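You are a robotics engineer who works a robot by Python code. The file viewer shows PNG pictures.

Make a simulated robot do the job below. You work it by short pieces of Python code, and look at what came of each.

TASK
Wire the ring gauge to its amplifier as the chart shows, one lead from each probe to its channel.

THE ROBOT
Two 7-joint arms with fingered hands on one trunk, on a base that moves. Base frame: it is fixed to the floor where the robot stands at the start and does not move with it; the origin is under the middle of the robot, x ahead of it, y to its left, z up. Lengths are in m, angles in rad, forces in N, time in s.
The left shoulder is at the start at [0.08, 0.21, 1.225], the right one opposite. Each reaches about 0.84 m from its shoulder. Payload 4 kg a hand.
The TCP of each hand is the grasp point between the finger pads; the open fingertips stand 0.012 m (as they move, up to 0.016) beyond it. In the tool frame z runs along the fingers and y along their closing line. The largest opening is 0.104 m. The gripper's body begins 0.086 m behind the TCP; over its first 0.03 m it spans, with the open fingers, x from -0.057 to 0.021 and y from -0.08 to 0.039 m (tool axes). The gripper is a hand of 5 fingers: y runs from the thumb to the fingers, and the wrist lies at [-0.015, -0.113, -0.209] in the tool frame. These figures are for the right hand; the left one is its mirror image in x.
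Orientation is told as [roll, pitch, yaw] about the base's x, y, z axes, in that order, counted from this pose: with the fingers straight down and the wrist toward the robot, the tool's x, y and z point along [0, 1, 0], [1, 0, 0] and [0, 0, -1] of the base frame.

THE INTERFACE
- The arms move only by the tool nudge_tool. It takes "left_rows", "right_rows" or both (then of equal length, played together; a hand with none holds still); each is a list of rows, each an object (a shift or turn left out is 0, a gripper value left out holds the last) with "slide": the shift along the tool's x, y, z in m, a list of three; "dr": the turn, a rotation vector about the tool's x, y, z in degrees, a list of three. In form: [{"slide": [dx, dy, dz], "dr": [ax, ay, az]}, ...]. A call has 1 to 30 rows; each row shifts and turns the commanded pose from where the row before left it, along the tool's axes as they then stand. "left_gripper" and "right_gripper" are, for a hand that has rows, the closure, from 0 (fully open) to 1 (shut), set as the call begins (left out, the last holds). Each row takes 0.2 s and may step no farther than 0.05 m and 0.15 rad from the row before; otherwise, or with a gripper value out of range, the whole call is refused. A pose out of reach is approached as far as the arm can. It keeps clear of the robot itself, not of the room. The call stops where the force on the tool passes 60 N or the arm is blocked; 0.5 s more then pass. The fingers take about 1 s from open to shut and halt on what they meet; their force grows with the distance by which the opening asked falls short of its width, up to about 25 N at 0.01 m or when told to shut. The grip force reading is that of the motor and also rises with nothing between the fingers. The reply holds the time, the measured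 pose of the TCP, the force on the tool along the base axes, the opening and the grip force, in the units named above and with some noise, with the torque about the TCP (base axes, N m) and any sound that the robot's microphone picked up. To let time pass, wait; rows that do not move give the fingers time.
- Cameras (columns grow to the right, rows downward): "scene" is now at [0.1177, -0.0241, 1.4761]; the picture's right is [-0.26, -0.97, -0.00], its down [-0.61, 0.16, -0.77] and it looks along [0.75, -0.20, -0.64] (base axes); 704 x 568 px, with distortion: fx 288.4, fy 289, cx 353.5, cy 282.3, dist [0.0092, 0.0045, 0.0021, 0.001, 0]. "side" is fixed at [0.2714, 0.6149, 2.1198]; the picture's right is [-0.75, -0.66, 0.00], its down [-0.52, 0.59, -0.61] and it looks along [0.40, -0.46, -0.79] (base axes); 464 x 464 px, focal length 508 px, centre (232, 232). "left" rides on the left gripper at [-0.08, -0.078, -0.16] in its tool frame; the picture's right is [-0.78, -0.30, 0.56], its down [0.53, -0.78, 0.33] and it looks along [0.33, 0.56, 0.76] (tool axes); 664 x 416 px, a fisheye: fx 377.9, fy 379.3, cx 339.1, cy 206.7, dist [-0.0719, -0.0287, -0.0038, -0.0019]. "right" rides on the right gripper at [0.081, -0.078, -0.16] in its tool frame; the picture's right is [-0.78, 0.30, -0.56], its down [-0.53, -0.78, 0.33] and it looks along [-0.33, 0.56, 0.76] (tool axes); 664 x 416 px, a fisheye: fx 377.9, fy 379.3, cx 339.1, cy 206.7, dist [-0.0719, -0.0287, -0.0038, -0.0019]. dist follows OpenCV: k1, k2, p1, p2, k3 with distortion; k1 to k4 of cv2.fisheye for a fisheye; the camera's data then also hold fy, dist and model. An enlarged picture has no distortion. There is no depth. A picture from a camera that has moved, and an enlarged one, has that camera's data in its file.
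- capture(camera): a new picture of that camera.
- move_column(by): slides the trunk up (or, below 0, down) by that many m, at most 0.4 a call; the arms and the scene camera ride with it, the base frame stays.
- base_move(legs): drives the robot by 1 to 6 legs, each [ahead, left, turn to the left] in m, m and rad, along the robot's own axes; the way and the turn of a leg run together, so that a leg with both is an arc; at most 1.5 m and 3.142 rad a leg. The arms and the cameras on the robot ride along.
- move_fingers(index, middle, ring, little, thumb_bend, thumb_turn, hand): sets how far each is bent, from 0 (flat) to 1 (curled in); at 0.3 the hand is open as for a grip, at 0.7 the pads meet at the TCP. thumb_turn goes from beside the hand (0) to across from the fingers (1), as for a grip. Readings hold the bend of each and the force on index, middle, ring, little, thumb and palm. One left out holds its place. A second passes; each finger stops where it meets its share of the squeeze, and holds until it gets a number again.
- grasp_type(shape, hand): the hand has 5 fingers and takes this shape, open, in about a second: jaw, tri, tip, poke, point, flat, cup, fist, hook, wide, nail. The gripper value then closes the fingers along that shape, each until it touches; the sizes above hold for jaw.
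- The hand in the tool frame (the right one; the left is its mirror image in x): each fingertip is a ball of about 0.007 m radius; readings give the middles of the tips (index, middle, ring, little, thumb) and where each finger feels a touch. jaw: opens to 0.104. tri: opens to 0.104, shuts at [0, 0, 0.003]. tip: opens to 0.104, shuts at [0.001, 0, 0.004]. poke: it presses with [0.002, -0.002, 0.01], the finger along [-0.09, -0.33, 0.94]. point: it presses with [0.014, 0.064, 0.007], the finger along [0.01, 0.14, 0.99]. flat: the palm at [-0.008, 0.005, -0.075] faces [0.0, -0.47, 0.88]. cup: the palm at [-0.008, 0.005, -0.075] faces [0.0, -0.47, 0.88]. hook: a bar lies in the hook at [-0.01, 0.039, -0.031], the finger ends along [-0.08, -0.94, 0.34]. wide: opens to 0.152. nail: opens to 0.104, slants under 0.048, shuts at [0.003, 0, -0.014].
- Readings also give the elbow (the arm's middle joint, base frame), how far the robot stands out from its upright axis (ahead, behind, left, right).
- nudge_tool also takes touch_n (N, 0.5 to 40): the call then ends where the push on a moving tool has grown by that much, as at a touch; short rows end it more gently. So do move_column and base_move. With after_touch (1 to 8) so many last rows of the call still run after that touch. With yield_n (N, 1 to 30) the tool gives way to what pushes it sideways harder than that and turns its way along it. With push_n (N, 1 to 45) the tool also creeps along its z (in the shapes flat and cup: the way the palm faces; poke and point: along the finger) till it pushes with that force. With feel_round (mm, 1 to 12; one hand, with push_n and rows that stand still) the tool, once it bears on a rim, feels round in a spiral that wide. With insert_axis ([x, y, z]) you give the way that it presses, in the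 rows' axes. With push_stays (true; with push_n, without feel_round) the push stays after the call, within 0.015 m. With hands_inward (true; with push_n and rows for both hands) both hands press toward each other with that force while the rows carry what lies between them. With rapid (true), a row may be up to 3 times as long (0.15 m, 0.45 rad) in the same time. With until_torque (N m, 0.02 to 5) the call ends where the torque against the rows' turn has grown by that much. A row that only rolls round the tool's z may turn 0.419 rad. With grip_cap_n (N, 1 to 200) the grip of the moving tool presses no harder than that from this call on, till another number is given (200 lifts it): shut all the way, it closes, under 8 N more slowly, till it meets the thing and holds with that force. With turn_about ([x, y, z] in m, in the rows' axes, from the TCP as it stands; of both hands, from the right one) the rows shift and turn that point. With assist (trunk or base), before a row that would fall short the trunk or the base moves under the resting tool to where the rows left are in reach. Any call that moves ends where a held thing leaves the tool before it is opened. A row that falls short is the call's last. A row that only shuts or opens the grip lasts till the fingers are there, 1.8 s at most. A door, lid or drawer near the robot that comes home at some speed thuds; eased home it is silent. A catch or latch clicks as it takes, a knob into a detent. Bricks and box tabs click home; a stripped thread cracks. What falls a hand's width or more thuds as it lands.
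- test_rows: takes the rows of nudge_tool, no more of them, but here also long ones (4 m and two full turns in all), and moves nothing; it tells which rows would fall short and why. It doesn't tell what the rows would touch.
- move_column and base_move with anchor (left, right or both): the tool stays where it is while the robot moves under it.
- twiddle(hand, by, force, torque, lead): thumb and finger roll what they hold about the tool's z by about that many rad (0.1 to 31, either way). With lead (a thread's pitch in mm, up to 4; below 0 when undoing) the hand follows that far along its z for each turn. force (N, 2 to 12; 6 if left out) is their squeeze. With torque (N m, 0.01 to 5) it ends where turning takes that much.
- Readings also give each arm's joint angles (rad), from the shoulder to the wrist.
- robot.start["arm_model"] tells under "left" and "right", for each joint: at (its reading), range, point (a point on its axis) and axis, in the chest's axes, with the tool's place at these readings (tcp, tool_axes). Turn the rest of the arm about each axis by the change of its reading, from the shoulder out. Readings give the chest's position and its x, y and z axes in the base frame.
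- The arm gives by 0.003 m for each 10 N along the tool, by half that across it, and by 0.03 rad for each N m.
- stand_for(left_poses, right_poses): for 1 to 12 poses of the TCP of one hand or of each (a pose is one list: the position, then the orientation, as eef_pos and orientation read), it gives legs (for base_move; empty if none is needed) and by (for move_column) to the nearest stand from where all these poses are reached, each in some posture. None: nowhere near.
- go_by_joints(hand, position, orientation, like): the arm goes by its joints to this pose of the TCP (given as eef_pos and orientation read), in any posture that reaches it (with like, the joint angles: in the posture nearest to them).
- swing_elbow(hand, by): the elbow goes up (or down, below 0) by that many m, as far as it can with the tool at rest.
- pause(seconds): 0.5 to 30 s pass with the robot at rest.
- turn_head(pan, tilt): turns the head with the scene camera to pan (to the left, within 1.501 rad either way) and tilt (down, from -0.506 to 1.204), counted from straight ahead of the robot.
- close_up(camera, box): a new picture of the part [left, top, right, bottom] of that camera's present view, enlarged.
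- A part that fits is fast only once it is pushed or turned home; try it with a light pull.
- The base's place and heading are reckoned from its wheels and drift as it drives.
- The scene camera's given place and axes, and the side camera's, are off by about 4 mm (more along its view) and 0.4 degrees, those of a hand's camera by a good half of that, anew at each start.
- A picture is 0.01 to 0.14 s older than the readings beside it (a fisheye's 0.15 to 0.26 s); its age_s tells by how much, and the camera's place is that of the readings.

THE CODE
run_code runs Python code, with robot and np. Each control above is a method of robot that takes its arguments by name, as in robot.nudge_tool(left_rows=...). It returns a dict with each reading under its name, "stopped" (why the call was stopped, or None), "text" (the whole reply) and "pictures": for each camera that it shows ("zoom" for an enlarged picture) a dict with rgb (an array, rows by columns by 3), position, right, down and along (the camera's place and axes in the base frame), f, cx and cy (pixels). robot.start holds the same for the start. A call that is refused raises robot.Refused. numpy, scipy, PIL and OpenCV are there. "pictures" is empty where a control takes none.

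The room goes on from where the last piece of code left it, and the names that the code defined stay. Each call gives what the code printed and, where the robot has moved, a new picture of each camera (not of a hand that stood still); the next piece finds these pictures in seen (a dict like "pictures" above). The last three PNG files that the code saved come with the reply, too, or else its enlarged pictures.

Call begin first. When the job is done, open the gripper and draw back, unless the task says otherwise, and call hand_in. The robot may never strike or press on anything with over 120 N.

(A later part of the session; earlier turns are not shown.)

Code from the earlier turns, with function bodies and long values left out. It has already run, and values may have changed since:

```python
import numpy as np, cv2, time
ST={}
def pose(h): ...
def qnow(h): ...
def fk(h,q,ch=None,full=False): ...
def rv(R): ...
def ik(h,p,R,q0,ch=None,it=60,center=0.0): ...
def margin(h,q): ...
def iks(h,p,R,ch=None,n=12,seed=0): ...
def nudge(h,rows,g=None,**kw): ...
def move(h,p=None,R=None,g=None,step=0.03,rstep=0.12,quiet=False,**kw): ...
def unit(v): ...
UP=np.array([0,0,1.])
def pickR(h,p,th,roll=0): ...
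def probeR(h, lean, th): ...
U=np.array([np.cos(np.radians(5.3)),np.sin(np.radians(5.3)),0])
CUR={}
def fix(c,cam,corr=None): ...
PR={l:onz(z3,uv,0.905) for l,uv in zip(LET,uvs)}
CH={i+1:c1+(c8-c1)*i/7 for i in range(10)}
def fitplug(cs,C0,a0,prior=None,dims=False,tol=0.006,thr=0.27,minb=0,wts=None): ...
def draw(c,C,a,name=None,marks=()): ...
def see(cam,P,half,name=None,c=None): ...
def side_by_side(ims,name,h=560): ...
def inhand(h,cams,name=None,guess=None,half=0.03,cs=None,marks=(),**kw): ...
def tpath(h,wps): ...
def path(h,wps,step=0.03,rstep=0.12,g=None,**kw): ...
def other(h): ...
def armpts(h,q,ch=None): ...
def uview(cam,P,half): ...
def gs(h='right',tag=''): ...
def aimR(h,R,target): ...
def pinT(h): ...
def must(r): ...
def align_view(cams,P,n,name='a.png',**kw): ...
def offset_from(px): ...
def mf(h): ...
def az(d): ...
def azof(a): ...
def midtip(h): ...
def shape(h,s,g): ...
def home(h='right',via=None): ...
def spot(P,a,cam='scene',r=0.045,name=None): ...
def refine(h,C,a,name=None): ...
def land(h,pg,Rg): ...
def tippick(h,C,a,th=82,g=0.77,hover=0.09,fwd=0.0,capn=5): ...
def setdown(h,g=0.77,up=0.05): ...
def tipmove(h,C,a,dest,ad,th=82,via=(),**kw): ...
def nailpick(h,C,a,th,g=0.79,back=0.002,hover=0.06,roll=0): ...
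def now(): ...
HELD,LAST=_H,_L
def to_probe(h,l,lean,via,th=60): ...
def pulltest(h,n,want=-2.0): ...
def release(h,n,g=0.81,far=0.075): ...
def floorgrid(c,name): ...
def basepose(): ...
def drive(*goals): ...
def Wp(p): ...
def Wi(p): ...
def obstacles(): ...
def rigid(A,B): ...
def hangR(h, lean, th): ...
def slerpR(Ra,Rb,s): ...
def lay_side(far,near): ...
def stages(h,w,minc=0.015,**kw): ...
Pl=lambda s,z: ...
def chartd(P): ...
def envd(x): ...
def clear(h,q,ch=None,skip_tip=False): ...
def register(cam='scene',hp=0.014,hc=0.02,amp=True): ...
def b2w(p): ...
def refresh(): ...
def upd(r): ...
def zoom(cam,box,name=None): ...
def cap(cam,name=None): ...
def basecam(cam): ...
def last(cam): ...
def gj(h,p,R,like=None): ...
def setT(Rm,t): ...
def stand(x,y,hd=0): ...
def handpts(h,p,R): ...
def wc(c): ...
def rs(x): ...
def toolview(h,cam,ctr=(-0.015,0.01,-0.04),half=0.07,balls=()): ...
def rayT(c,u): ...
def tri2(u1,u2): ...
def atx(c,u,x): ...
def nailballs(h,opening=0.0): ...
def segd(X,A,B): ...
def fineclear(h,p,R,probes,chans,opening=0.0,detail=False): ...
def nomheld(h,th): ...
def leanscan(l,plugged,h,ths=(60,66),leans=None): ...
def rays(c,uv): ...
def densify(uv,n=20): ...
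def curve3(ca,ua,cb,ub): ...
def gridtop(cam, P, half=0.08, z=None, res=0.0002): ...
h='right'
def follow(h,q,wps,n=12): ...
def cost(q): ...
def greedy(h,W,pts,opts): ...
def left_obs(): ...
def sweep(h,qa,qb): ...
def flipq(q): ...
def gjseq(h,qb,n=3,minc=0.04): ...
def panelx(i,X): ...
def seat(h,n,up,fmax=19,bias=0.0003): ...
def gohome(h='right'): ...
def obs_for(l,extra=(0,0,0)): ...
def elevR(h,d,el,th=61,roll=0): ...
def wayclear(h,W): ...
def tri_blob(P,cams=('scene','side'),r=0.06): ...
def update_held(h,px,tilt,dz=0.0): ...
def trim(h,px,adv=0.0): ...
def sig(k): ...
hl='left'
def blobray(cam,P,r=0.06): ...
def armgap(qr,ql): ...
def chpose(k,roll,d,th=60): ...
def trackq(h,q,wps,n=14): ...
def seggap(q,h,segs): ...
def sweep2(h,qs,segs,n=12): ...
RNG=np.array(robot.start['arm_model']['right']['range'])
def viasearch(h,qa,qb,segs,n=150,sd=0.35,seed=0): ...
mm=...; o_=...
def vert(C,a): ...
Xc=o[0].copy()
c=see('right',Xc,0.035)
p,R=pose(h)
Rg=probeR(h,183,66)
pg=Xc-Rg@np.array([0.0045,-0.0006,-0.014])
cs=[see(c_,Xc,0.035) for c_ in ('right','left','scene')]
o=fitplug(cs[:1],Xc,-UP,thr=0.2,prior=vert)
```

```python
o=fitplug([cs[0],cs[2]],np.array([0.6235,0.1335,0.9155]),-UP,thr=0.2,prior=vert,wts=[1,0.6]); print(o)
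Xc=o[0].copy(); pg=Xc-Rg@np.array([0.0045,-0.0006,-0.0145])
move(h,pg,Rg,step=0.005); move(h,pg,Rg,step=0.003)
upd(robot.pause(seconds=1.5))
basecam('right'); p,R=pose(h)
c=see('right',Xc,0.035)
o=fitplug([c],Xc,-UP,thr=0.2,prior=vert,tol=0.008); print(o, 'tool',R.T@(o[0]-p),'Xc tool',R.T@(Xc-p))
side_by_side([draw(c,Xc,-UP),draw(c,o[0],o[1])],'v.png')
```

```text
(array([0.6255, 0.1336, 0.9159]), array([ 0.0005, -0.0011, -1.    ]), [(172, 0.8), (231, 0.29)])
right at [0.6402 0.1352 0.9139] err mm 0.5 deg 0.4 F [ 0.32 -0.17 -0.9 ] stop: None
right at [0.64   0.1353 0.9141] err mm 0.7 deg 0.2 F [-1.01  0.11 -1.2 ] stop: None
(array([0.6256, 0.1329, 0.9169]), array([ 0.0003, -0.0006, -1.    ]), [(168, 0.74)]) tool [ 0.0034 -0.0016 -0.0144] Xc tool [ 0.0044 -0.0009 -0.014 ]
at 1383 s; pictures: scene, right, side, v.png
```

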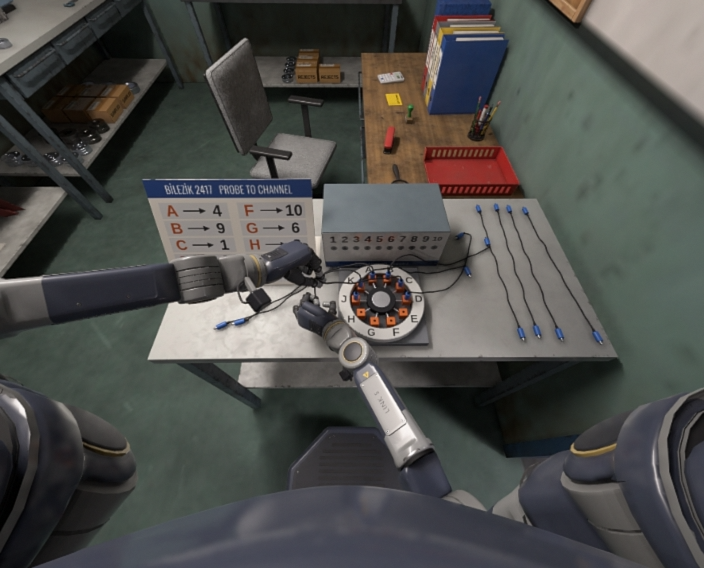

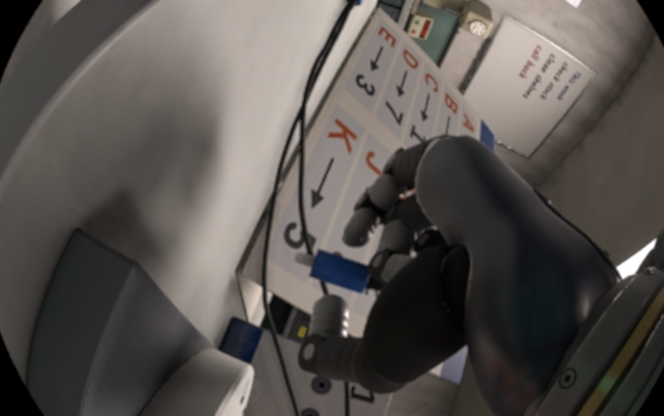

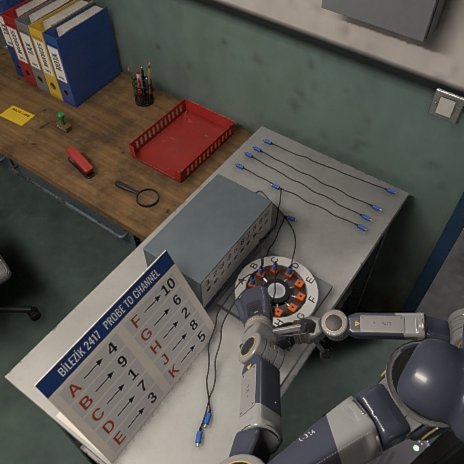

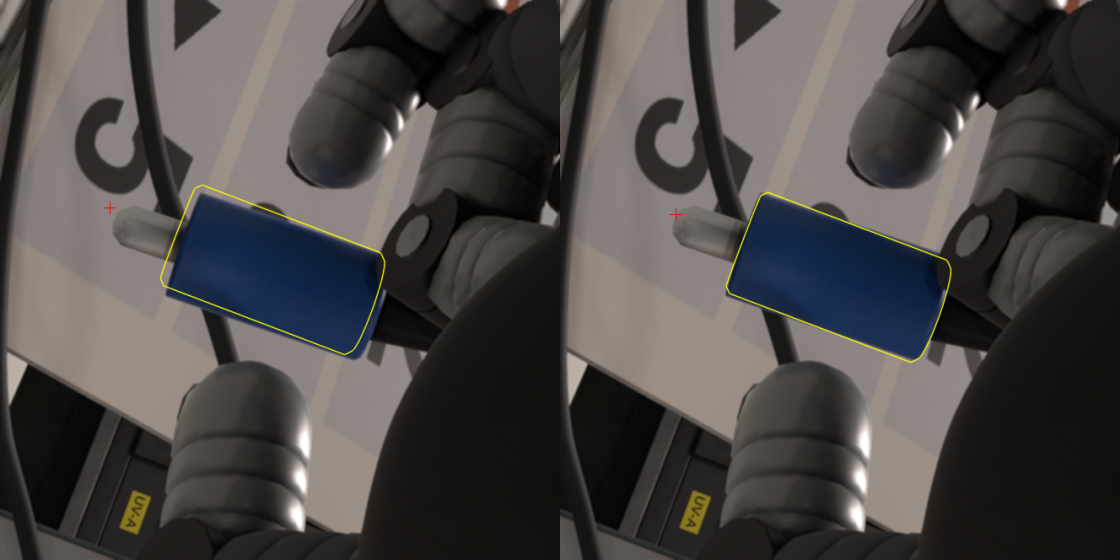

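```python
nudge(h,[{'slide':[-0.002,-0.0005,-0.0009]},{},{}])
nudge(h,[{}]*6,g=1.0,grip_cap_n=5); gs(h,'shut')
nudge(h,[{}]*4,g=1.0,grip_cap_n=12); gs(h,'12')
HELD[h]=nomheld(h,66); basecam('right')
inhand(h,['right'],'v.png')
```

```text
shut gap 0.0071 f [5.7, 0.0, 0.0, 0.1, 5.9, 0.0] tips [ 0.0036  0.0097 -0.0127] [ 0.0026 -0.0146 -0.0153] touch [[0.0027, 0.0053, -0.0116], None, None, None, [0.003, -0.0083, -0.0148]] 
12 gap 0.006 f [11.9, 0.0, 0.0, 0.0, 12.0, 0.0] tips [ 0.0054  0.0088 -0.0131] [ 0.0026 -0.0146 -0.0153] touch [[0.0037, 0.0049, -0.0121], None, None, None, [0.0043, -0.0079, -0.0114]] 
in hand [ 0.0022 -0.0024 -0.0086] [ 0.907  -0.1358  0.3985] theta 66.3 [(101, 0.77)] offs mm [array([0., 0., 0.])]
at 1387 s; pictures: scene, right, side, v.png
```

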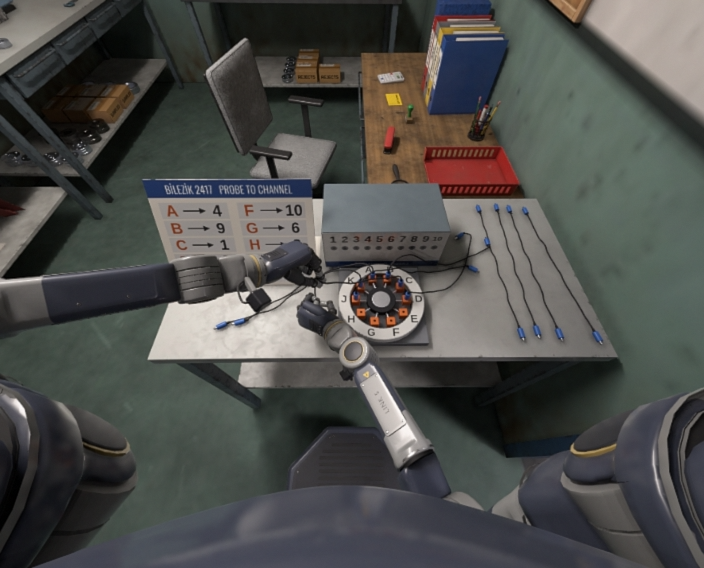

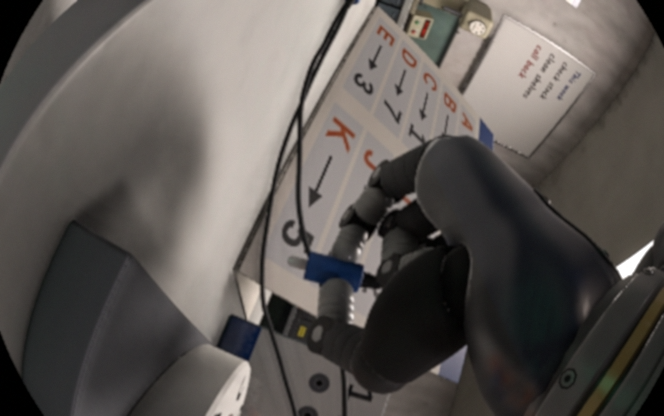

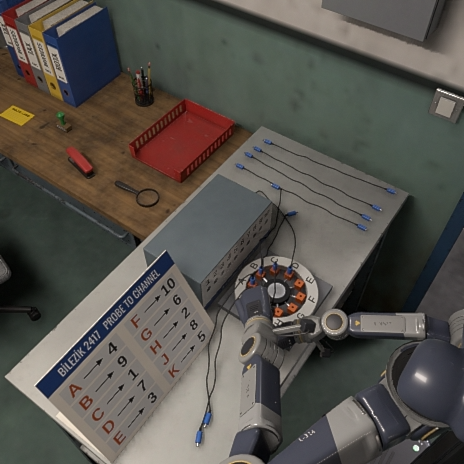

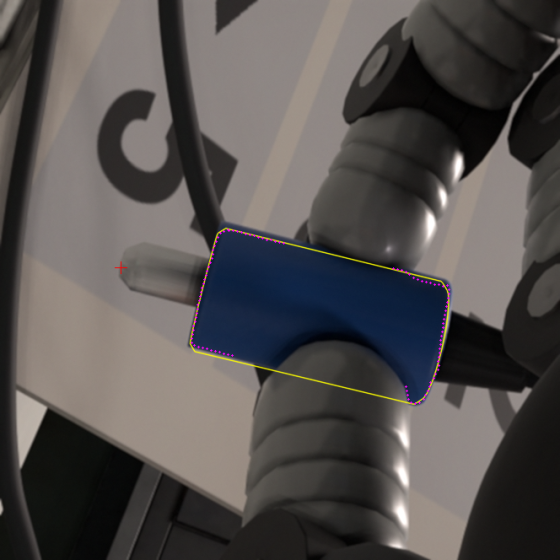

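```python
HELD[h]=(np.array([0.004,-0.002,-0.011]),unit(np.array([0.907,-0.06,0.40])))
nudge(hl,[{}]*4,g=0.55)
p,R=pose(hl)
path(hl,[(p-R[:,2]*0.05+UP*0.02,R),(p+np.array([-0.06,0.16,0.08]),R)],step=0.02)
gs(h)
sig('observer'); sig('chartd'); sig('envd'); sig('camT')
basecam('scene'); basecam('side')
CAMP={k:fix(CUR[k],k)['position'] for k in ('scene','side')}; print(CAMP)
```

```text
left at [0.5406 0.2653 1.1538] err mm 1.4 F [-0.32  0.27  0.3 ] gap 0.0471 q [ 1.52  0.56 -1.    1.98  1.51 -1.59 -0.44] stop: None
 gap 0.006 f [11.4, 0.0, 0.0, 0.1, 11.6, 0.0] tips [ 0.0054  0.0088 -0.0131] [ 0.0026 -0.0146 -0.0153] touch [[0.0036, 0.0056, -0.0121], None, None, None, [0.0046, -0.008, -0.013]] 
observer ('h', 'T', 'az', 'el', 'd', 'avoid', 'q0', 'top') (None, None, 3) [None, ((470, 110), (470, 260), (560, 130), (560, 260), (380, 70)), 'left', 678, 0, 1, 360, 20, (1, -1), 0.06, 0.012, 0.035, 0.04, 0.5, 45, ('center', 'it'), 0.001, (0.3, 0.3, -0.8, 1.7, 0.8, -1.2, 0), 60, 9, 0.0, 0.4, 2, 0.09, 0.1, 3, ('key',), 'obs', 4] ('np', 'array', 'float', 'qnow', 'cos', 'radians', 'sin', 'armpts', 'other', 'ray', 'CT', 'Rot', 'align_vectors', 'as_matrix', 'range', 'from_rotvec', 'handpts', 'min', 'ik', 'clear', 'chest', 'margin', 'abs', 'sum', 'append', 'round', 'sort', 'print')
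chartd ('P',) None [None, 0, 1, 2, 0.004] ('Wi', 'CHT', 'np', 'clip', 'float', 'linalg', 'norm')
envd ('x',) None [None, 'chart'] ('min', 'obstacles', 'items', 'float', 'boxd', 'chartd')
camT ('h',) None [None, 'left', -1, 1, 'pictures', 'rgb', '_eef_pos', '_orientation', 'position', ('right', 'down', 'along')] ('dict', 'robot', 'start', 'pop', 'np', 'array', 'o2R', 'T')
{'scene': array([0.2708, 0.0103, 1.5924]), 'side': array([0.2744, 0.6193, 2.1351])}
at 1395 s; pictures: scene, left, side
```

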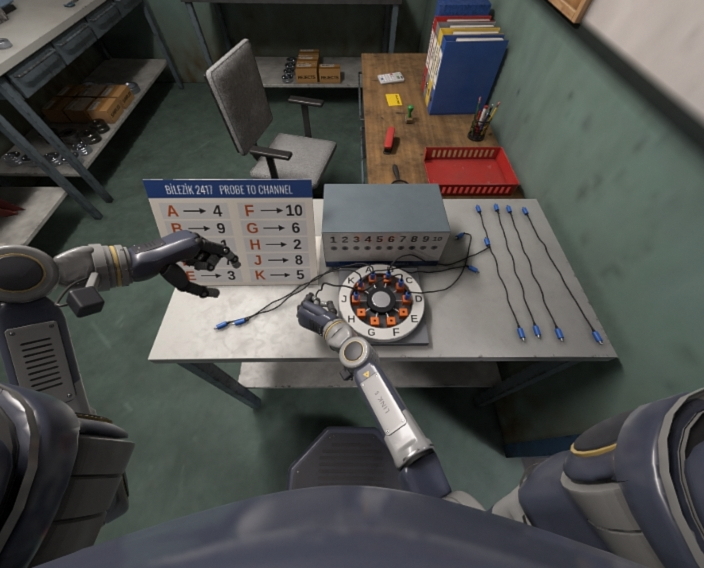

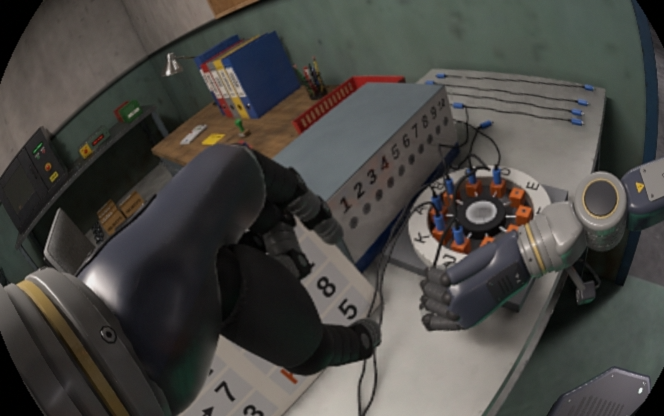

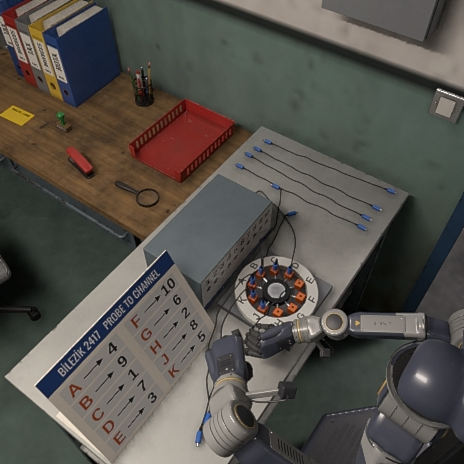

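```python
def sight(h,p,R,cam,T,chans=(),probes='ABCDJK'):
    B=nailballs(h,0.0); X=p+B[:,:3]@R.T; d=(segd(X,np.array(T),np.array(cam))-B[:,3]).min()
    # forearm cylinder ignored; chart and amp
    S=np.array([T+(cam-T)*t for t in np.linspace(0.02,0.6,30)])
    d=min(d,min(chartd(x) for x in S))
    for k in chans: d=min(d,(segd(np.array([T+unit(cam-T)*s for s in np.arange(0.004,0.1,0.003)]),CH[k],CH[k]-U*0.03)-0.007).min())
    return round(d*1e3)
def dirv(a,e): return az(a)*np.cos(np.radians(e))+UP*np.sin(np.radians(e))
for roll in (0,20,35,50,65):
    p_,R_=chpose(1,roll,0.004,66); pi_,Ri_=chpose(1,roll,-0.0093,66)
    print('roll',roll,fineclear(h,pi_,Ri_,'ABCDJK',[]),{k:(sight(h,p_,R_,v,CH[1]),sight(h,p_,R_,v,CH[1]-U*0.013)) for k,v in CAMP.items()})
    if roll in (35,50):
        for e in (-5,5,15,25,40,55): print('  el',e,[ (a,sight(h,p_,R_,CH[1]+dirv(a,e)*0.3,CH[1]-U*0.004)) for a in (130,140,150,160,170,200,220,240)])
```

```text
roll 0 (0.0077, 'amp', 0) {'scene': (-15, -11), 'side': (2, -6)}
roll 20 (0.0077, 'amp', 0) {'scene': (-33, -33), 'side': (8, 1)}
roll 35 (0.0077, 'amp', 0) {'scene': (-11, -12), 'side': (11, -1)}
  el -5 [(130, 9), (140, 10), (150, 7), (160, 5), (170, 4), (200, -3), (220, -6), (240, -7)]
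  el 5 [(130, 12), (140, 9), (150, 5), (160, 2), (170, -1), (200, -5), (220, -4), (240, -8)]
  el 15 [(130, 10), (140, 6), (150, 2), (160, -1), (170, -5), (200, -6), (220, -6), (240, -8)]
  el 25 [(130, 6), (140, 2), (150, -2), (160, -5), (170, -5), (200, -5), (220, -14), (240, -2)]
  el 40 [(130, 3), (140, -2), (150, -6), (160, -5), (170, 0), (200, -18), (220, -8), (240, -2)]
  el 55 [(130, 8), (140, 4), (150, 0), (160, -4), (170, -5), (200, -15), (220, -8), (240, 15)]
roll 50 (0.0077, 'amp', 0) {'scene': (-6, 0), 'side': (10, -2)}
  el -5 [(130, 9), (140, 12), (150, 10), (160, 7), (170, 5), (200, -6), (220, -4), (240, -7)]
  el 5 [(130, 13), (140, 10), (150, 7), (160, 4), (170, 1), (200, -6), (220, -5), (240, -5)]
  el 15 [(130, 13), (140, 9), (150, 6), (160, 2), (170, -2), (200, -5), (220, -8), (240, 1)]
  el 25 [(130, 11), (140, 8), (150, 3), (160, -1), (170, -4), (200, 0), (220, -8), (240, -10)]
  el 40 [(130, 8), (140, 3), (150, -2), (160, -5), (170, -6), (200, -3), (220, -35), (240, 2)]
  el 55 [(130, 8), (140, 4), (150, 1), (160, -1), (170, -4), (200, -20), (220, -30), (240, 13)]
roll 65 (0.0077, 'amp', 0) {'scene': (-6, -4), 'side': (13, 3)}
at 1395 s; pictures: none, as the robot has not moved
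```

```python
def chway(k,roll,d):
    R=aimR(h,pickR(h,U,66,roll),U); return CH[k]-U*d-R@pinT(h),R
p,R=pose(h)
p1,R1=chway(1,48,0.03)
W=[(p+np.array([-0.01,0,0.09]),R),(np.array([0.67,0.125,1.04]),slerpR(R,R1,0.5)),(p1+UP*0.07-U*0.04,R1),(p1+UP*0.02,R1),(p1,R1)]
print(tpath(h,W)); o_,mm=trackq(h,qnow(h),W); print(o_,mm,[armgap(q_,qnow(hl)) for q_ in o_])
for w in W: print(fineclear(h,*w,'ABCDJK',[]))
```

```text
right hand would fall short: row 2, 3, 4, 5 (row 2: joint 1, 5 at its end (1 is at the shoulder); short by 0.007 m and 0.14 rad; another posture of the arm reaches the last pose; with assist the robot looks for a place from which the rows are in reach)
Traceback (most recent call last):
  File "code239", line 6, in <module>
    print(tpath(h,W)); o_,mm=trackq(h,qnow(h),W); print(o_,mm,[armgap(q_,qnow(hl)) for q_ in o_])
                                                                                             ^^
TypeError: 'NoneType' object is not iterable
at 1395 s; pictures: scene, side
```

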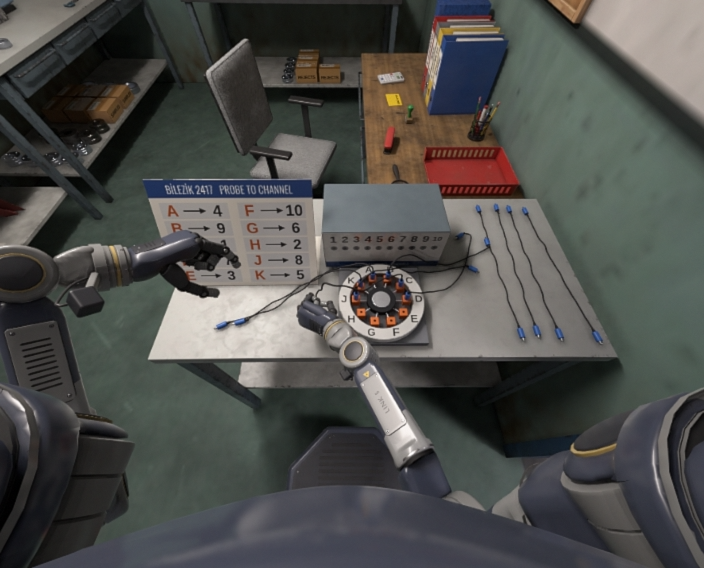

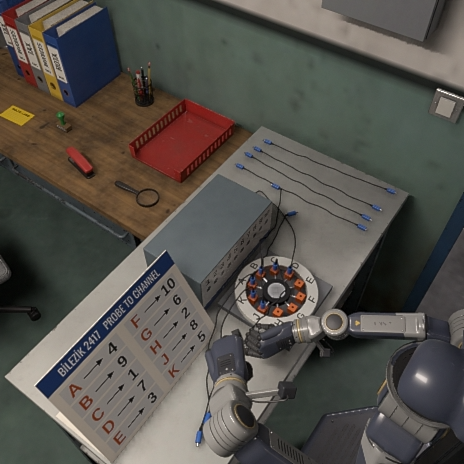

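```python
print(qnow(h))
Ra=probeR(h,215,66); Rb=probeR(h,255,66); Rc=aimR(h,pickR(h,U,66,75),U)
W=[(p+np.array([-0.01,0,0.07]),slerpR(R,Ra,0.6)),(np.array([0.65,0.125,1.03]),Rb),(p1+UP*0.08-U*0.04,Rc),(p1+UP*0.03-U*0.01,R1),(p1,R1)]
print(tpath(h,W)); o_,mm=trackq(h,qnow(h),W); print(o_,mm)
for w in W: print(fineclear(h,*w,'ABCDJK',[]))
```

```text
[ 1.091 -0.295 -1.466  1.323 -2.194  0.208  0.517]
every row is in reach
None 0.026876458651465752
(0.0833, 'ring', 5)
(0.0702, 'D', 5)
(0.0516, 'K', 0)
(0.0336, 'K', 0)
(0.0143, 'K', 1)
at 1395 s; pictures: scene, side
```

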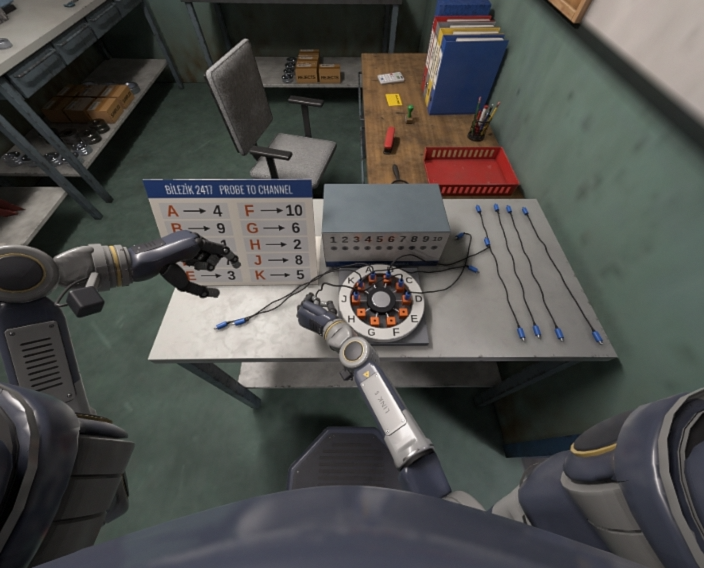

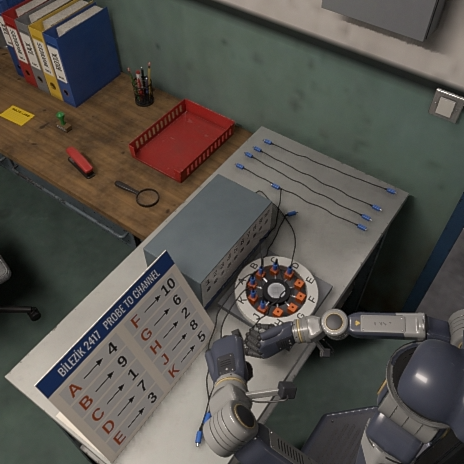

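```python
must(path(h,W[:1],step=0.015,rstep=0.08,touch_n=4)); print(clear(h,qnow(h),skip_tip=True))
must(path(h,W[1:2],step=0.015,rstep=0.08,touch_n=4)); print(clear(h,qnow(h),skip_tip=True))
must(path(h,W[2:3],step=0.015,rstep=0.08,touch_n=4)); print(clear(h,qnow(h),skip_tip=True)); gs(h)
basecam('side'); basecam('scene'); basecam('left')
side_by_side([uview(c,np.array([0.70,0.04,0.96]),0.14) for c in ('side','scene','left')],'v.png')
```

```text
right at [0.6295 0.1341 0.9871] err mm 1.3 F [ 0.38 -0.87 -0.9 ] gap 0.0055 q [ 1.16 -0.16 -1.52  1.58 -2.24  0.71  0.67] stop: None
(0.079, 'ring', 4)
NOT MOVED: right hand would fall short: row 1 (row 1: joint 1 at its end (1 is at the shoulder); short by 0.03 m and 0.559 rad; another posture of the arm reaches the last pose; with assist the robot looks for a place from which the rows are in reach)
Traceback (most recent call last):
  File "code241", line 2, in <module>
    must(path(h,W[1:2],step=0.015,rstep=0.08,touch_n=4)); print(clear(h,qnow(h),skip_tip=True))
    ~~~~^^^^^^^^^^^^^^^^^^^^^^^^^^^^^^^^^^^^^^^^^^^^^^^^
Stop: None
at 1398 s; pictures: scene, right, side
```

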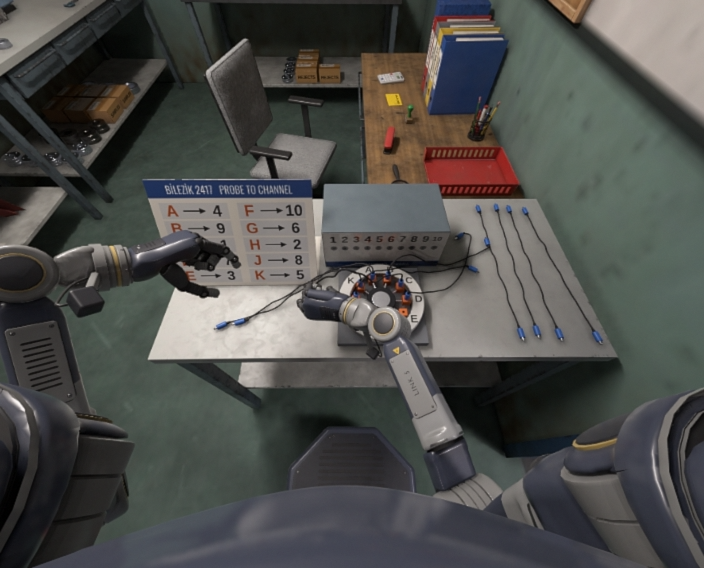

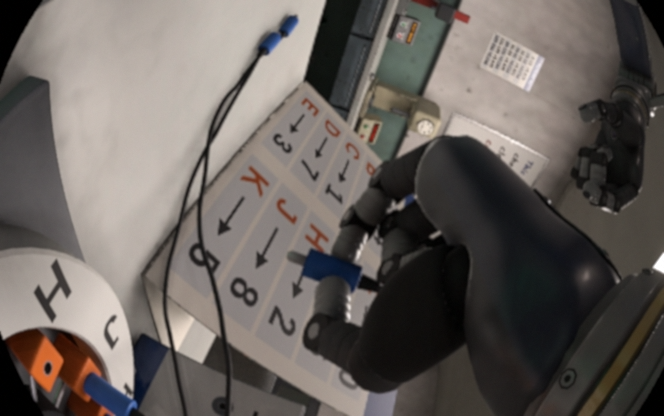

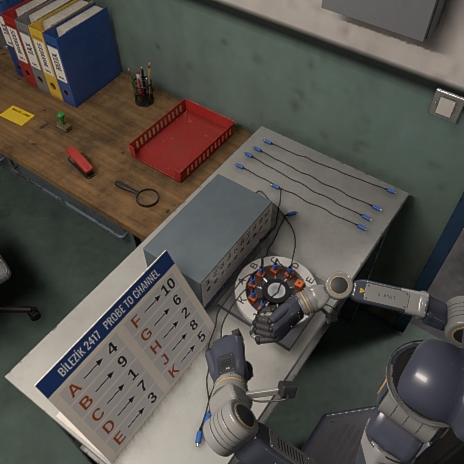

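```python
def selfmotion(h,q,sgn,n=14,st=0.15):
    p,R=fk(h,q); out=[]; prev=None
    for i in range(n):
        J=np.zeros((6,7))
        for j in range(7):
            d=np.zeros(7); d[j]=1e-4; p2,R2=fk(h,q+d); J[:3,j]=(p2-p)/1e-4; J[3:,j]=rv(R2@R.T)/1e-4
        v=np.linalg.svd(J)[2][-1]
        if prev is None: v=v*np.sign(v[0])*sgn
        elif v@prev<0: v=-v
        prev=v; q,e=ik(h,p,R,q+v*st)
        if e>1e-3 or margin(h,q)<0.05: break
        out.append(q.copy())
    return out
q0=qnow(h)
for sg in (-1,1):
    for q_ in selfmotion(h,q0,sg,n=16)[1::2]:
        o_,mm=trackq(h,q_,W[1:]); print(np.round(q_,2),np.round(fk(h,q_,full=True)[2][3],2),None if o_ is None else o_[-1],mm)
```

```text
[ 1.15 -0.06 -1.61  1.58 -2.22  0.63  0.77] [ 0.24 -0.19  1.07] None 0.022423863150549086
[ 1.16 -0.06 -1.62  1.58 -2.22  0.63  0.77] [ 0.24 -0.19  1.07] None 0.022604156130432887
[ 1.15 -0.06 -1.61  1.58 -2.22  0.63  0.77] [ 0.24 -0.19  1.07] None 0.022431577025589854
[ 1.16 -0.06 -1.62  1.58 -2.22  0.63  0.77] [ 0.24 -0.19  1.07] None 0.022615138880131003
[ 1.15 -0.06 -1.61  1.58 -2.22  0.63  0.77] [ 0.24 -0.19  1.07] None 0.022441832706707444
[ 1.16 -0.06 -1.62  1.58 -2.22  0.63  0.77] [ 0.24 -0.19  1.07] None 0.022623077774585797
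[ 1.15 -0.06 -1.61  1.58 -2.22  0.63  0.77] [ 0.24 -0.19  1.07] None 0.022449165704206065
[ 1.16 -0.06 -1.62  1.58 -2.22  0.63  0.77] [ 0.24 -0.19  1.07] None 0.022628369037245993
[ 1.2  -0.25 -1.46  1.58 -2.27  0.78  0.58] [ 0.22 -0.14  1.07] None 0.022764517292508946
[ 1.17 -0.17 -1.51  1.58 -2.25  0.72  0.66] [ 0.23 -0.16  1.07] None 0.022633816961954347
[ 1.15 -0.07 -1.6   1.58 -2.22  0.64  0.75] [ 0.24 -0.19  1.07] None 0.022684766716734264
[ 1.16 -0.06 -1.62  1.58 -2.22  0.63  0.77] [ 0.24 -0.19  1.07] None 0.02254222729565806
[ 1.16 -0.06 -1.62  1.58 -2.22  0.63  0.77] [ 0.24 -0.19  1.07] None 0.02268050685850697
[ 1.16 -0.06 -1.62  1.58 -2.22  0.63  0.77] [ 0.24 -0.19  1.07] None 0.02254782207012972
[ 1.16 -0.06 -1.62  1.58 -2.22  0.63  0.77] [ 0.24 -0.19  1.07] None 0.02268278603766069
[ 1.16 -0.06 -1.62  1.58 -2.22  0.63  0.77] [ 0.24 -0.19  1.07] None 0.022551334924244264
at 1398 s; pictures: none, as the robot has not moved
```

```python
Wt=(p1+UP*0.075-U*0.03,aimR(h,pickR(h,U,66,55),U))
qa=qnow(h)
for s in iks(h,*Wt,n=40):
    if s[5]<0 or margin(h,s)<0.15: continue
    o_,mm=trackq(h,s,W[3:]+[chway(1,48,-0.012)])
    Q=[qa+(s-qa)*t for t in np.linspace(0,1,11)]
    print(np.round(s,2),np.round(fk(h,s,full=True)[2][3],2),sweep2(h,[qa,s],[]),'cord %.2f'%max(np.linalg.norm(fk(h,q_)[0]-PR['C']-UP*0.04) for q_ in Q),'zmin %.3f'%min(fk(h,q_)[0][2] for q_ in Q),None if o_ is None else o_[-1],mm)
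```

```text
[ 0.25  1.24 -1.71  1.33 -2.03  1.01 -0.05] [ 0.54 -0.27  1.27] [((0.001, 'ring', 1), np.float64(0.195), None)] cord 0.25 zmin 0.913 [-0.03  1.17 -1.67  0.75 -1.93  0.92 -0.35] 0.72
[-1.13  1.35  1.85  1.33  2.09  1.06 -1.65] [0.35 0.08 1.3 ] [((0.034, 'amp', 0), np.float64(0.132), None)] cord 0.60 zmin 0.989 [-0.85  1.17  1.67  0.75  1.94  0.93 -1.31] 0.72
at 1398 s; pictures: none, as the robot has not moved
```

```python
def viasearch(h,qa,qb,segs=(),tether=None,n=200,sd=0.3,seed=0,good=0.06,zmin=None):
    rg=np.random.default_rng(seed); Ao=armpts(other(h),qnow(other(h)))[1:]; Po=np.array([a for a,r in Ao]); ro=np.array([r for a,r in Ao])
    def cl(q):
        A=armpts(h,q); Pa=np.array([a for a,r in A]); ra=np.array([r for a,r in A])
        d=(np.linalg.norm(Pa[:,None]-Po[None],axis=2)-ra[:,None]-ro[None]).min()
        for s0,s1 in segs: d=min(d,(segd(Pa,s0,s1)-ra).min()+0.02)
        d=min(d,min(envd(a)[0]-r for a,r in A))
        if tether is not None: d=min(d,tether[1]-np.linalg.norm(Pa[0]-tether[0]))
        if zmin is not None: d=min(d,Pa[0][2]-zmin+good)
        return d
    mid=(qa+qb)/2
    def sc(v): return min(min(cl(a+(b-a)*t) for a,b,ts in ((qa,v,np.linspace(0.2,1,5)),(v,qb,np.linspace(0.2,0.85,4))) for t in ts),good)-0.004*np.linalg.norm(v-mid)
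    best=mid; bs=sc(best)
    for i in range(n):
        v=np.clip(best+rg.normal(0,sd*(1-0.8*i/n),7),RNG[:,0]+0.15,RNG[:,1]-0.15); s=sc(v)
        if s>bs: best,bs=v,s
        if bs>good-0.003: break
    return best,bs
qt,e=ik(h,*Wt,np.array([0.25,1.24,-1.71,1.33,-2.03,1.01,-0.05]))
v,s=viasearch(h,qa,qt,tether=(PR['C']+UP*0.04,0.38),n=100,zmin=0.99); print(v,s,sweep2(h,[qa,v,qt],[]))
for a_,b_ in ((qa,v),(v,qt)): print([np.round(fk(h,a_+(b_-a_)*t)[0],3) for t in np.linspace(0,1,5)])
```

```text
[ 1.1466  0.3081 -1.3225  1.7478 -2.2716  0.7497  0.4296] 0.05727035473591962 [((0.07, 'ring', 5), np.float64(0.198), None), ((0.071, 'amp', 0), np.float64(0.195), None)]
[array([0.628, 0.135, 0.989]), array([0.664, 0.079, 0.997]), array([0.698, 0.025, 1.017]), array([ 0.727, -0.025,  1.046]), array([ 0.751, -0.069,  1.084])]
[array([ 0.751, -0.069,  1.084]), array([0.726, 0.006, 1.042]), array([0.704, 0.052, 1.008]), array([0.699, 0.08 , 0.994]), array([0.712, 0.109, 1.01 ])]
at 1398 s; pictures: none, as the robot has not moved
```

```python
r=robot.swing_elbow(hand=h,by=0.08); upd(r); print(r['stopped'],qnow(h),ST[h+'_elbow'],pose(h)[0]); gs(h)
W=[(np.array([0.66,0.125,1.01]),probeR(h,235,66)),(p1+UP*0.07-U*0.04,aimR(h,pickR(h,U,66,80),U)),(p1+UP*0.03-U*0.01,R1),(p1,R1)]
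print(tpath(h,W)); print(trackq(h,qnow(h),W))
```

```text
None [ 1.466 -0.757 -1.168  1.576 -2.525  1.14   0.11 ] [0.215 0.005 1.152] [0.6291 0.1345 0.987 ]
 gap 0.0057 f [12.6, 0.0, 0.1, 0.0, 12.6, 0.0] tips [ 0.0038  0.0092 -0.0128] [ 0.0036 -0.013  -0.0156] touch [[0.0028, 0.0055, -0.012], None, None, None, [0.0039, -0.0079, -0.0124]] 
right hand would fall short: row 1, 2, 3, 4 (row 1: joint 1 at its end (1 is at the shoulder); short by 0.018 m and 0.244 rad; another posture of the arm reaches the last pose; with assist the robot looks for a place from which the rows are in reach)
(None, 0.004031666373874489)
at 1400 s; pictures: scene, side
```

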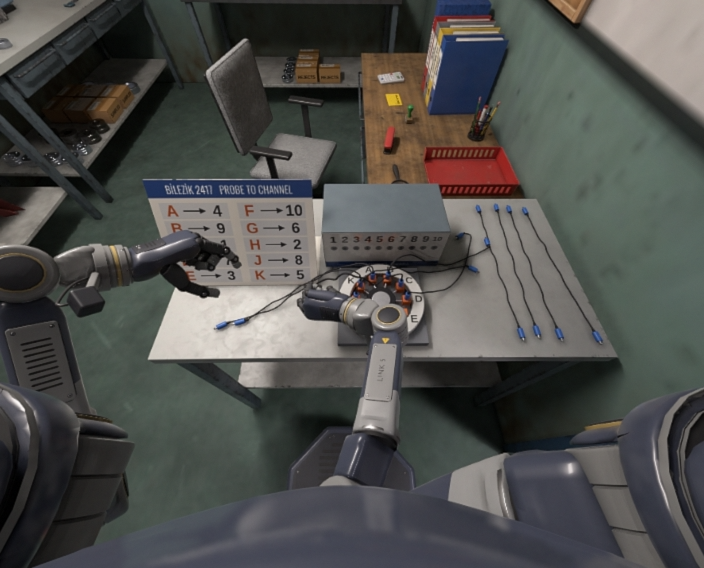

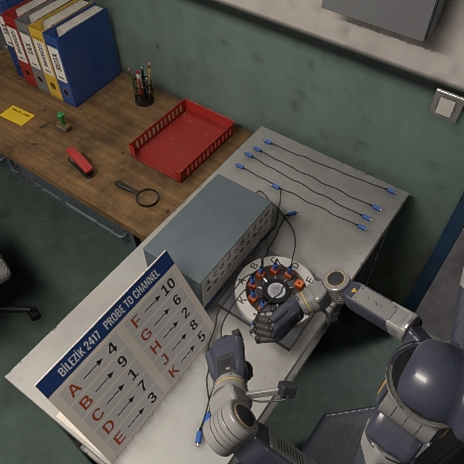

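```python
from scipy.optimize import least_squares
def ikfix(h,p,R,q0,j,val):
    idx=[i for i in range(7) if i!=j]
    def mk(x):
        q=np.array(q0,float); q[idx]=x; q[j]=val; return q
    def f(x):
        p2,R2=fk(h,mk(x)); return np.r_[(p2-p)*5,rv(R2@R.T),1e-3*(x-np.array(q0)[idx])]
    s=least_squares(f,np.array(q0)[idx]); return mk(s.x),np.linalg.norm(s.fun[:6])
p,R=pose(h); q_=qnow(h); QS=[]
for val in (-0.5,-0.25,0.0,0.2,0.4,0.6):
    q_,e=ikfix(h,p,R,q_,1,val); QS.append(q_); print(np.round(q_,2),'%.4f'%e,np.round(fk(h,q_,full=True)[2][3],2),trackq(h,q_,W))
```

```text
[ 1.32 -0.5  -1.32  1.57 -2.37  0.97  0.34] 0.0000 [ 0.2  -0.06  1.1 ] (None, 0.004718407428094722)
[ 1.2  -0.25 -1.45  1.57 -2.26  0.78  0.57] 0.0000 [ 0.22 -0.14  1.07] (None, 0.004717926622584595)
[ 1.22  0.   -1.73  1.57 -2.19  0.58  0.81] 0.0023 [ 0.25 -0.21  1.06] (None, 0.004319540322838279)
[ 0.95  0.2  -1.66  1.57 -2.21  0.42  1.06] 0.0000 [ 0.29 -0.26  1.07] ([array([ 0.52,  0.65, -1.26,  1.22, -1.28,  0.97,  0.37]), array([ 0.53,  0.91, -1.58,  1.37, -1.95,  0.74, -0.42]), array([ 0.12,  1.2 , -1.73,  1.12, -2.06,  1.02, -0.1 ]), array([ 0.08,  1.16, -1.75,  1.  , -2.04,  0.95, -0.15])], 0.75)
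[ 0.85  0.4  -1.77  1.57 -2.39  0.27  1.46] 0.0000 [ 0.34 -0.29  1.09] ([array([ 0.54,  0.71, -1.37,  1.22, -1.17,  0.91,  0.34]), array([ 0.53,  0.94, -1.61,  1.37, -1.93,  0.71, -0.41]), array([ 0.12,  1.21, -1.73,  1.12, -2.06,  1.02, -0.1 ]), array([ 0.08,  1.16, -1.75,  1.  , -2.04,  0.95, -0.15])], 0.63)
[ 0.75  0.6  -1.88  1.57 -3.06  0.17  2.36] 0.0000 [ 0.39 -0.32  1.12] (None, 0.029644952597975983)
at 1400 s; pictures: none, as the robot has not moved
```

```python
for q_ in (QS[1],QS[3]):
    must(gj(h,p,R,q_))
gs(h); print(tpath(h,W))
```

```text
right gj [0.6294 0.1351 0.9858] q [ 1.18 -0.23 -1.47  1.58 -2.26  0.76  0.6 ] elbow [ 0.216 -0.146  1.072] stop None
right gj [0.6293 0.1333 0.9874] q [ 0.97  0.16 -1.65  1.58 -2.22  0.45  1.02] elbow [ 0.284 -0.249  1.066] stop None
 gap 0.0058 f [12.3, 0.1, 0.1, 0.0, 12.5, 0.0] tips [ 0.0034  0.0086 -0.0126] [ 0.0027 -0.0137 -0.0153] touch [[0.0028, 0.0049, -0.0121], None, None, None, [0.0029, -0.0091, -0.0122]] 
every row is in reach
at 1404 s; pictures: scene, side
```

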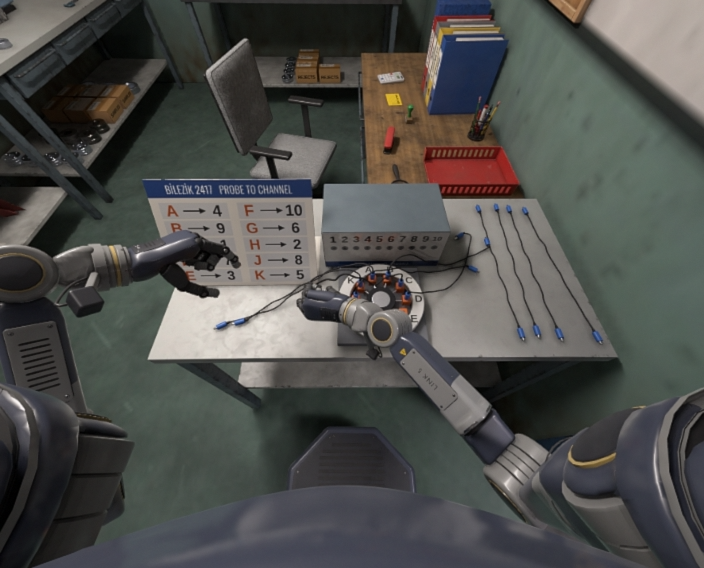

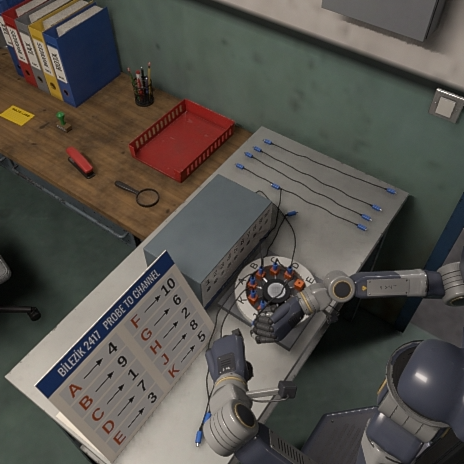

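```python
must(path(h,W[:2],step=0.015,rstep=0.08,touch_n=4)); print(clear(h,qnow(h),skip_tip=True)); gs(h)
basecam('side'); basecam('scene'); basecam('left')
side_by_side([uview(c,np.array([0.70,0.04,0.96]),0.14) for c in ('side','scene','left')],'v.png')
```

```text
right at [0.7013 0.11   1.0043] err mm 2.5 F [ 0.29  0.13 -0.3 ] gap 0.0057 q [ 0.53  0.92 -1.6   1.39 -1.96  0.73 -0.39] stop: None
(0.071, 'ring', 0)
 gap 0.0057 f [11.9, 0.0, 0.1, 0.0, 11.8, 0.0] tips [ 0.0034  0.0086 -0.0126] [ 0.0027 -0.0127 -0.0153] touch [[0.0034, 0.0053, -0.0114], None, None, None, [0.0032, -0.0075, -0.0125]]
at 1411 s; pictures: scene, right, side, v.png
```

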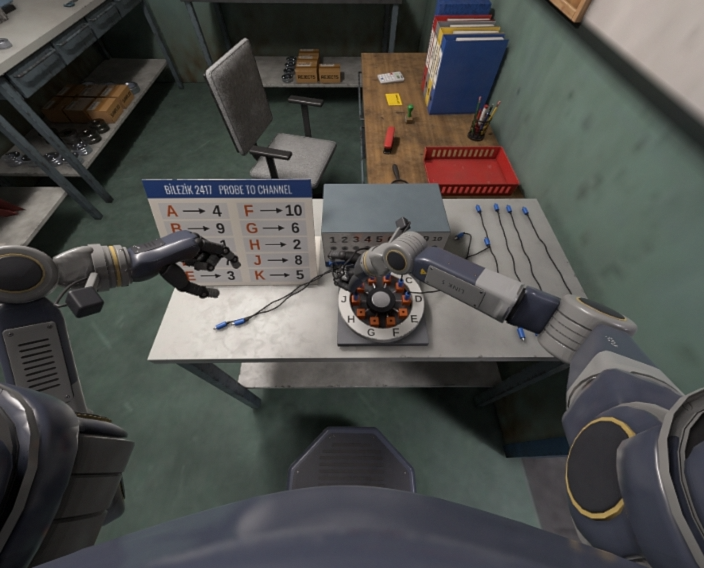

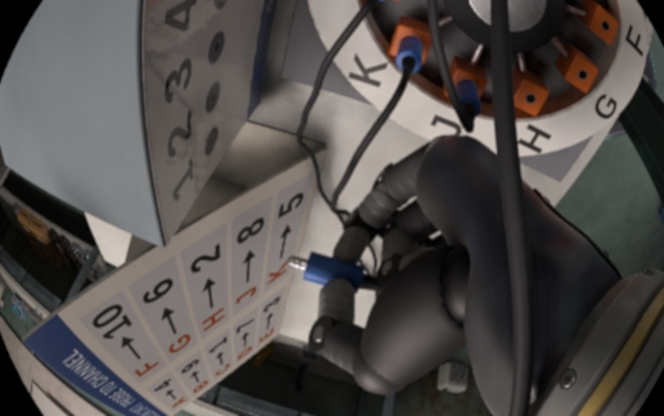

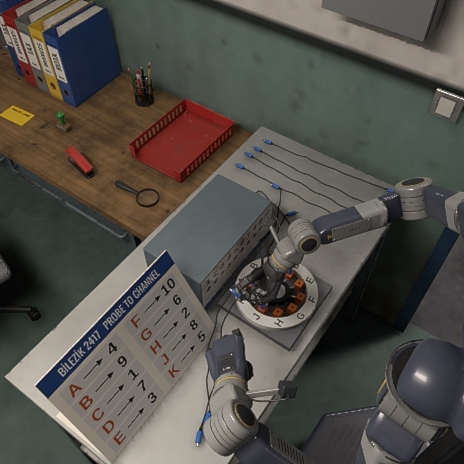

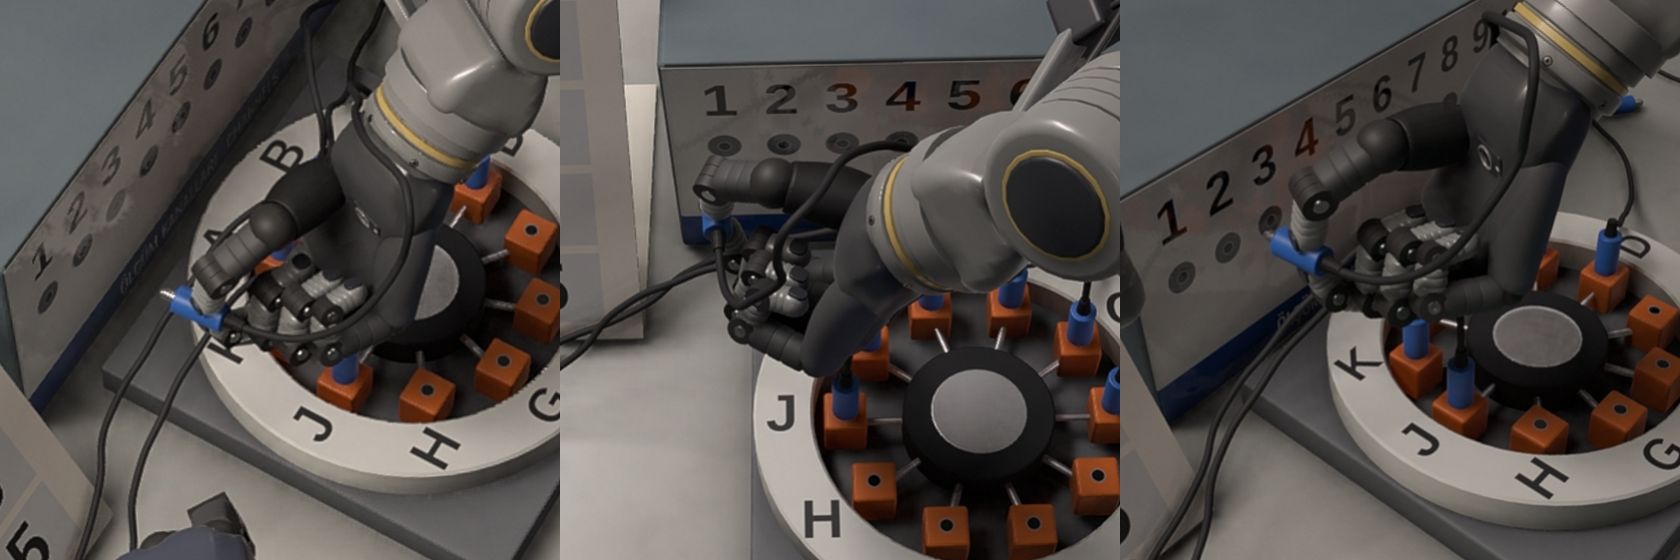

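```python
p1,R1=chway(1,55,0.02)
W=[(p1+UP*0.03-U*0.015,R1),(p1,R1)]
print([fineclear(h,*w,'ABCDJK',[]) for w in W])
must(path(h,W,step=0.008,rstep=0.06,touch_n=3)); gs(h)
basecam('side'); basecam('scene'); basecam('left'); basecam('right')
side_by_side([uview(c,CH[1]-U*0.03,0.07) for c in ('side','scene','left')],'v.png')
align_view(['right','side','left'],CH[1],-U)
```

```text
[(0.0316, 'K', 0), (0.0103, 'K', 1)]
right at [0.7516 0.1136 0.9345] err mm 1.4 F [ 0.25 -0.58  0.  ] gap 0.0057 q [ 0.14  1.07 -1.61  1.   -2.08  0.9  -0.27] stop: None
 gap 0.0057 f [12.0, 0.0, 0.0, 0.0, 11.8, 0.1] tips [ 0.0034  0.0086 -0.0126] [ 0.0027 -0.0127 -0.0153] touch [[0.0023, 0.0049, -0.0116], None, None, None, [0.0029, -0.0077, -0.0133]] 
panel width 641 20 px/mm; e [array([-0.0872,  0.8517,  0.5168]), array([-0.0922,  0.9003, -0.4254]), array([-0.0836,  0.8161, -0.5718])]
at 1415 s; pictures: scene, right, side, v.png, a.png
```

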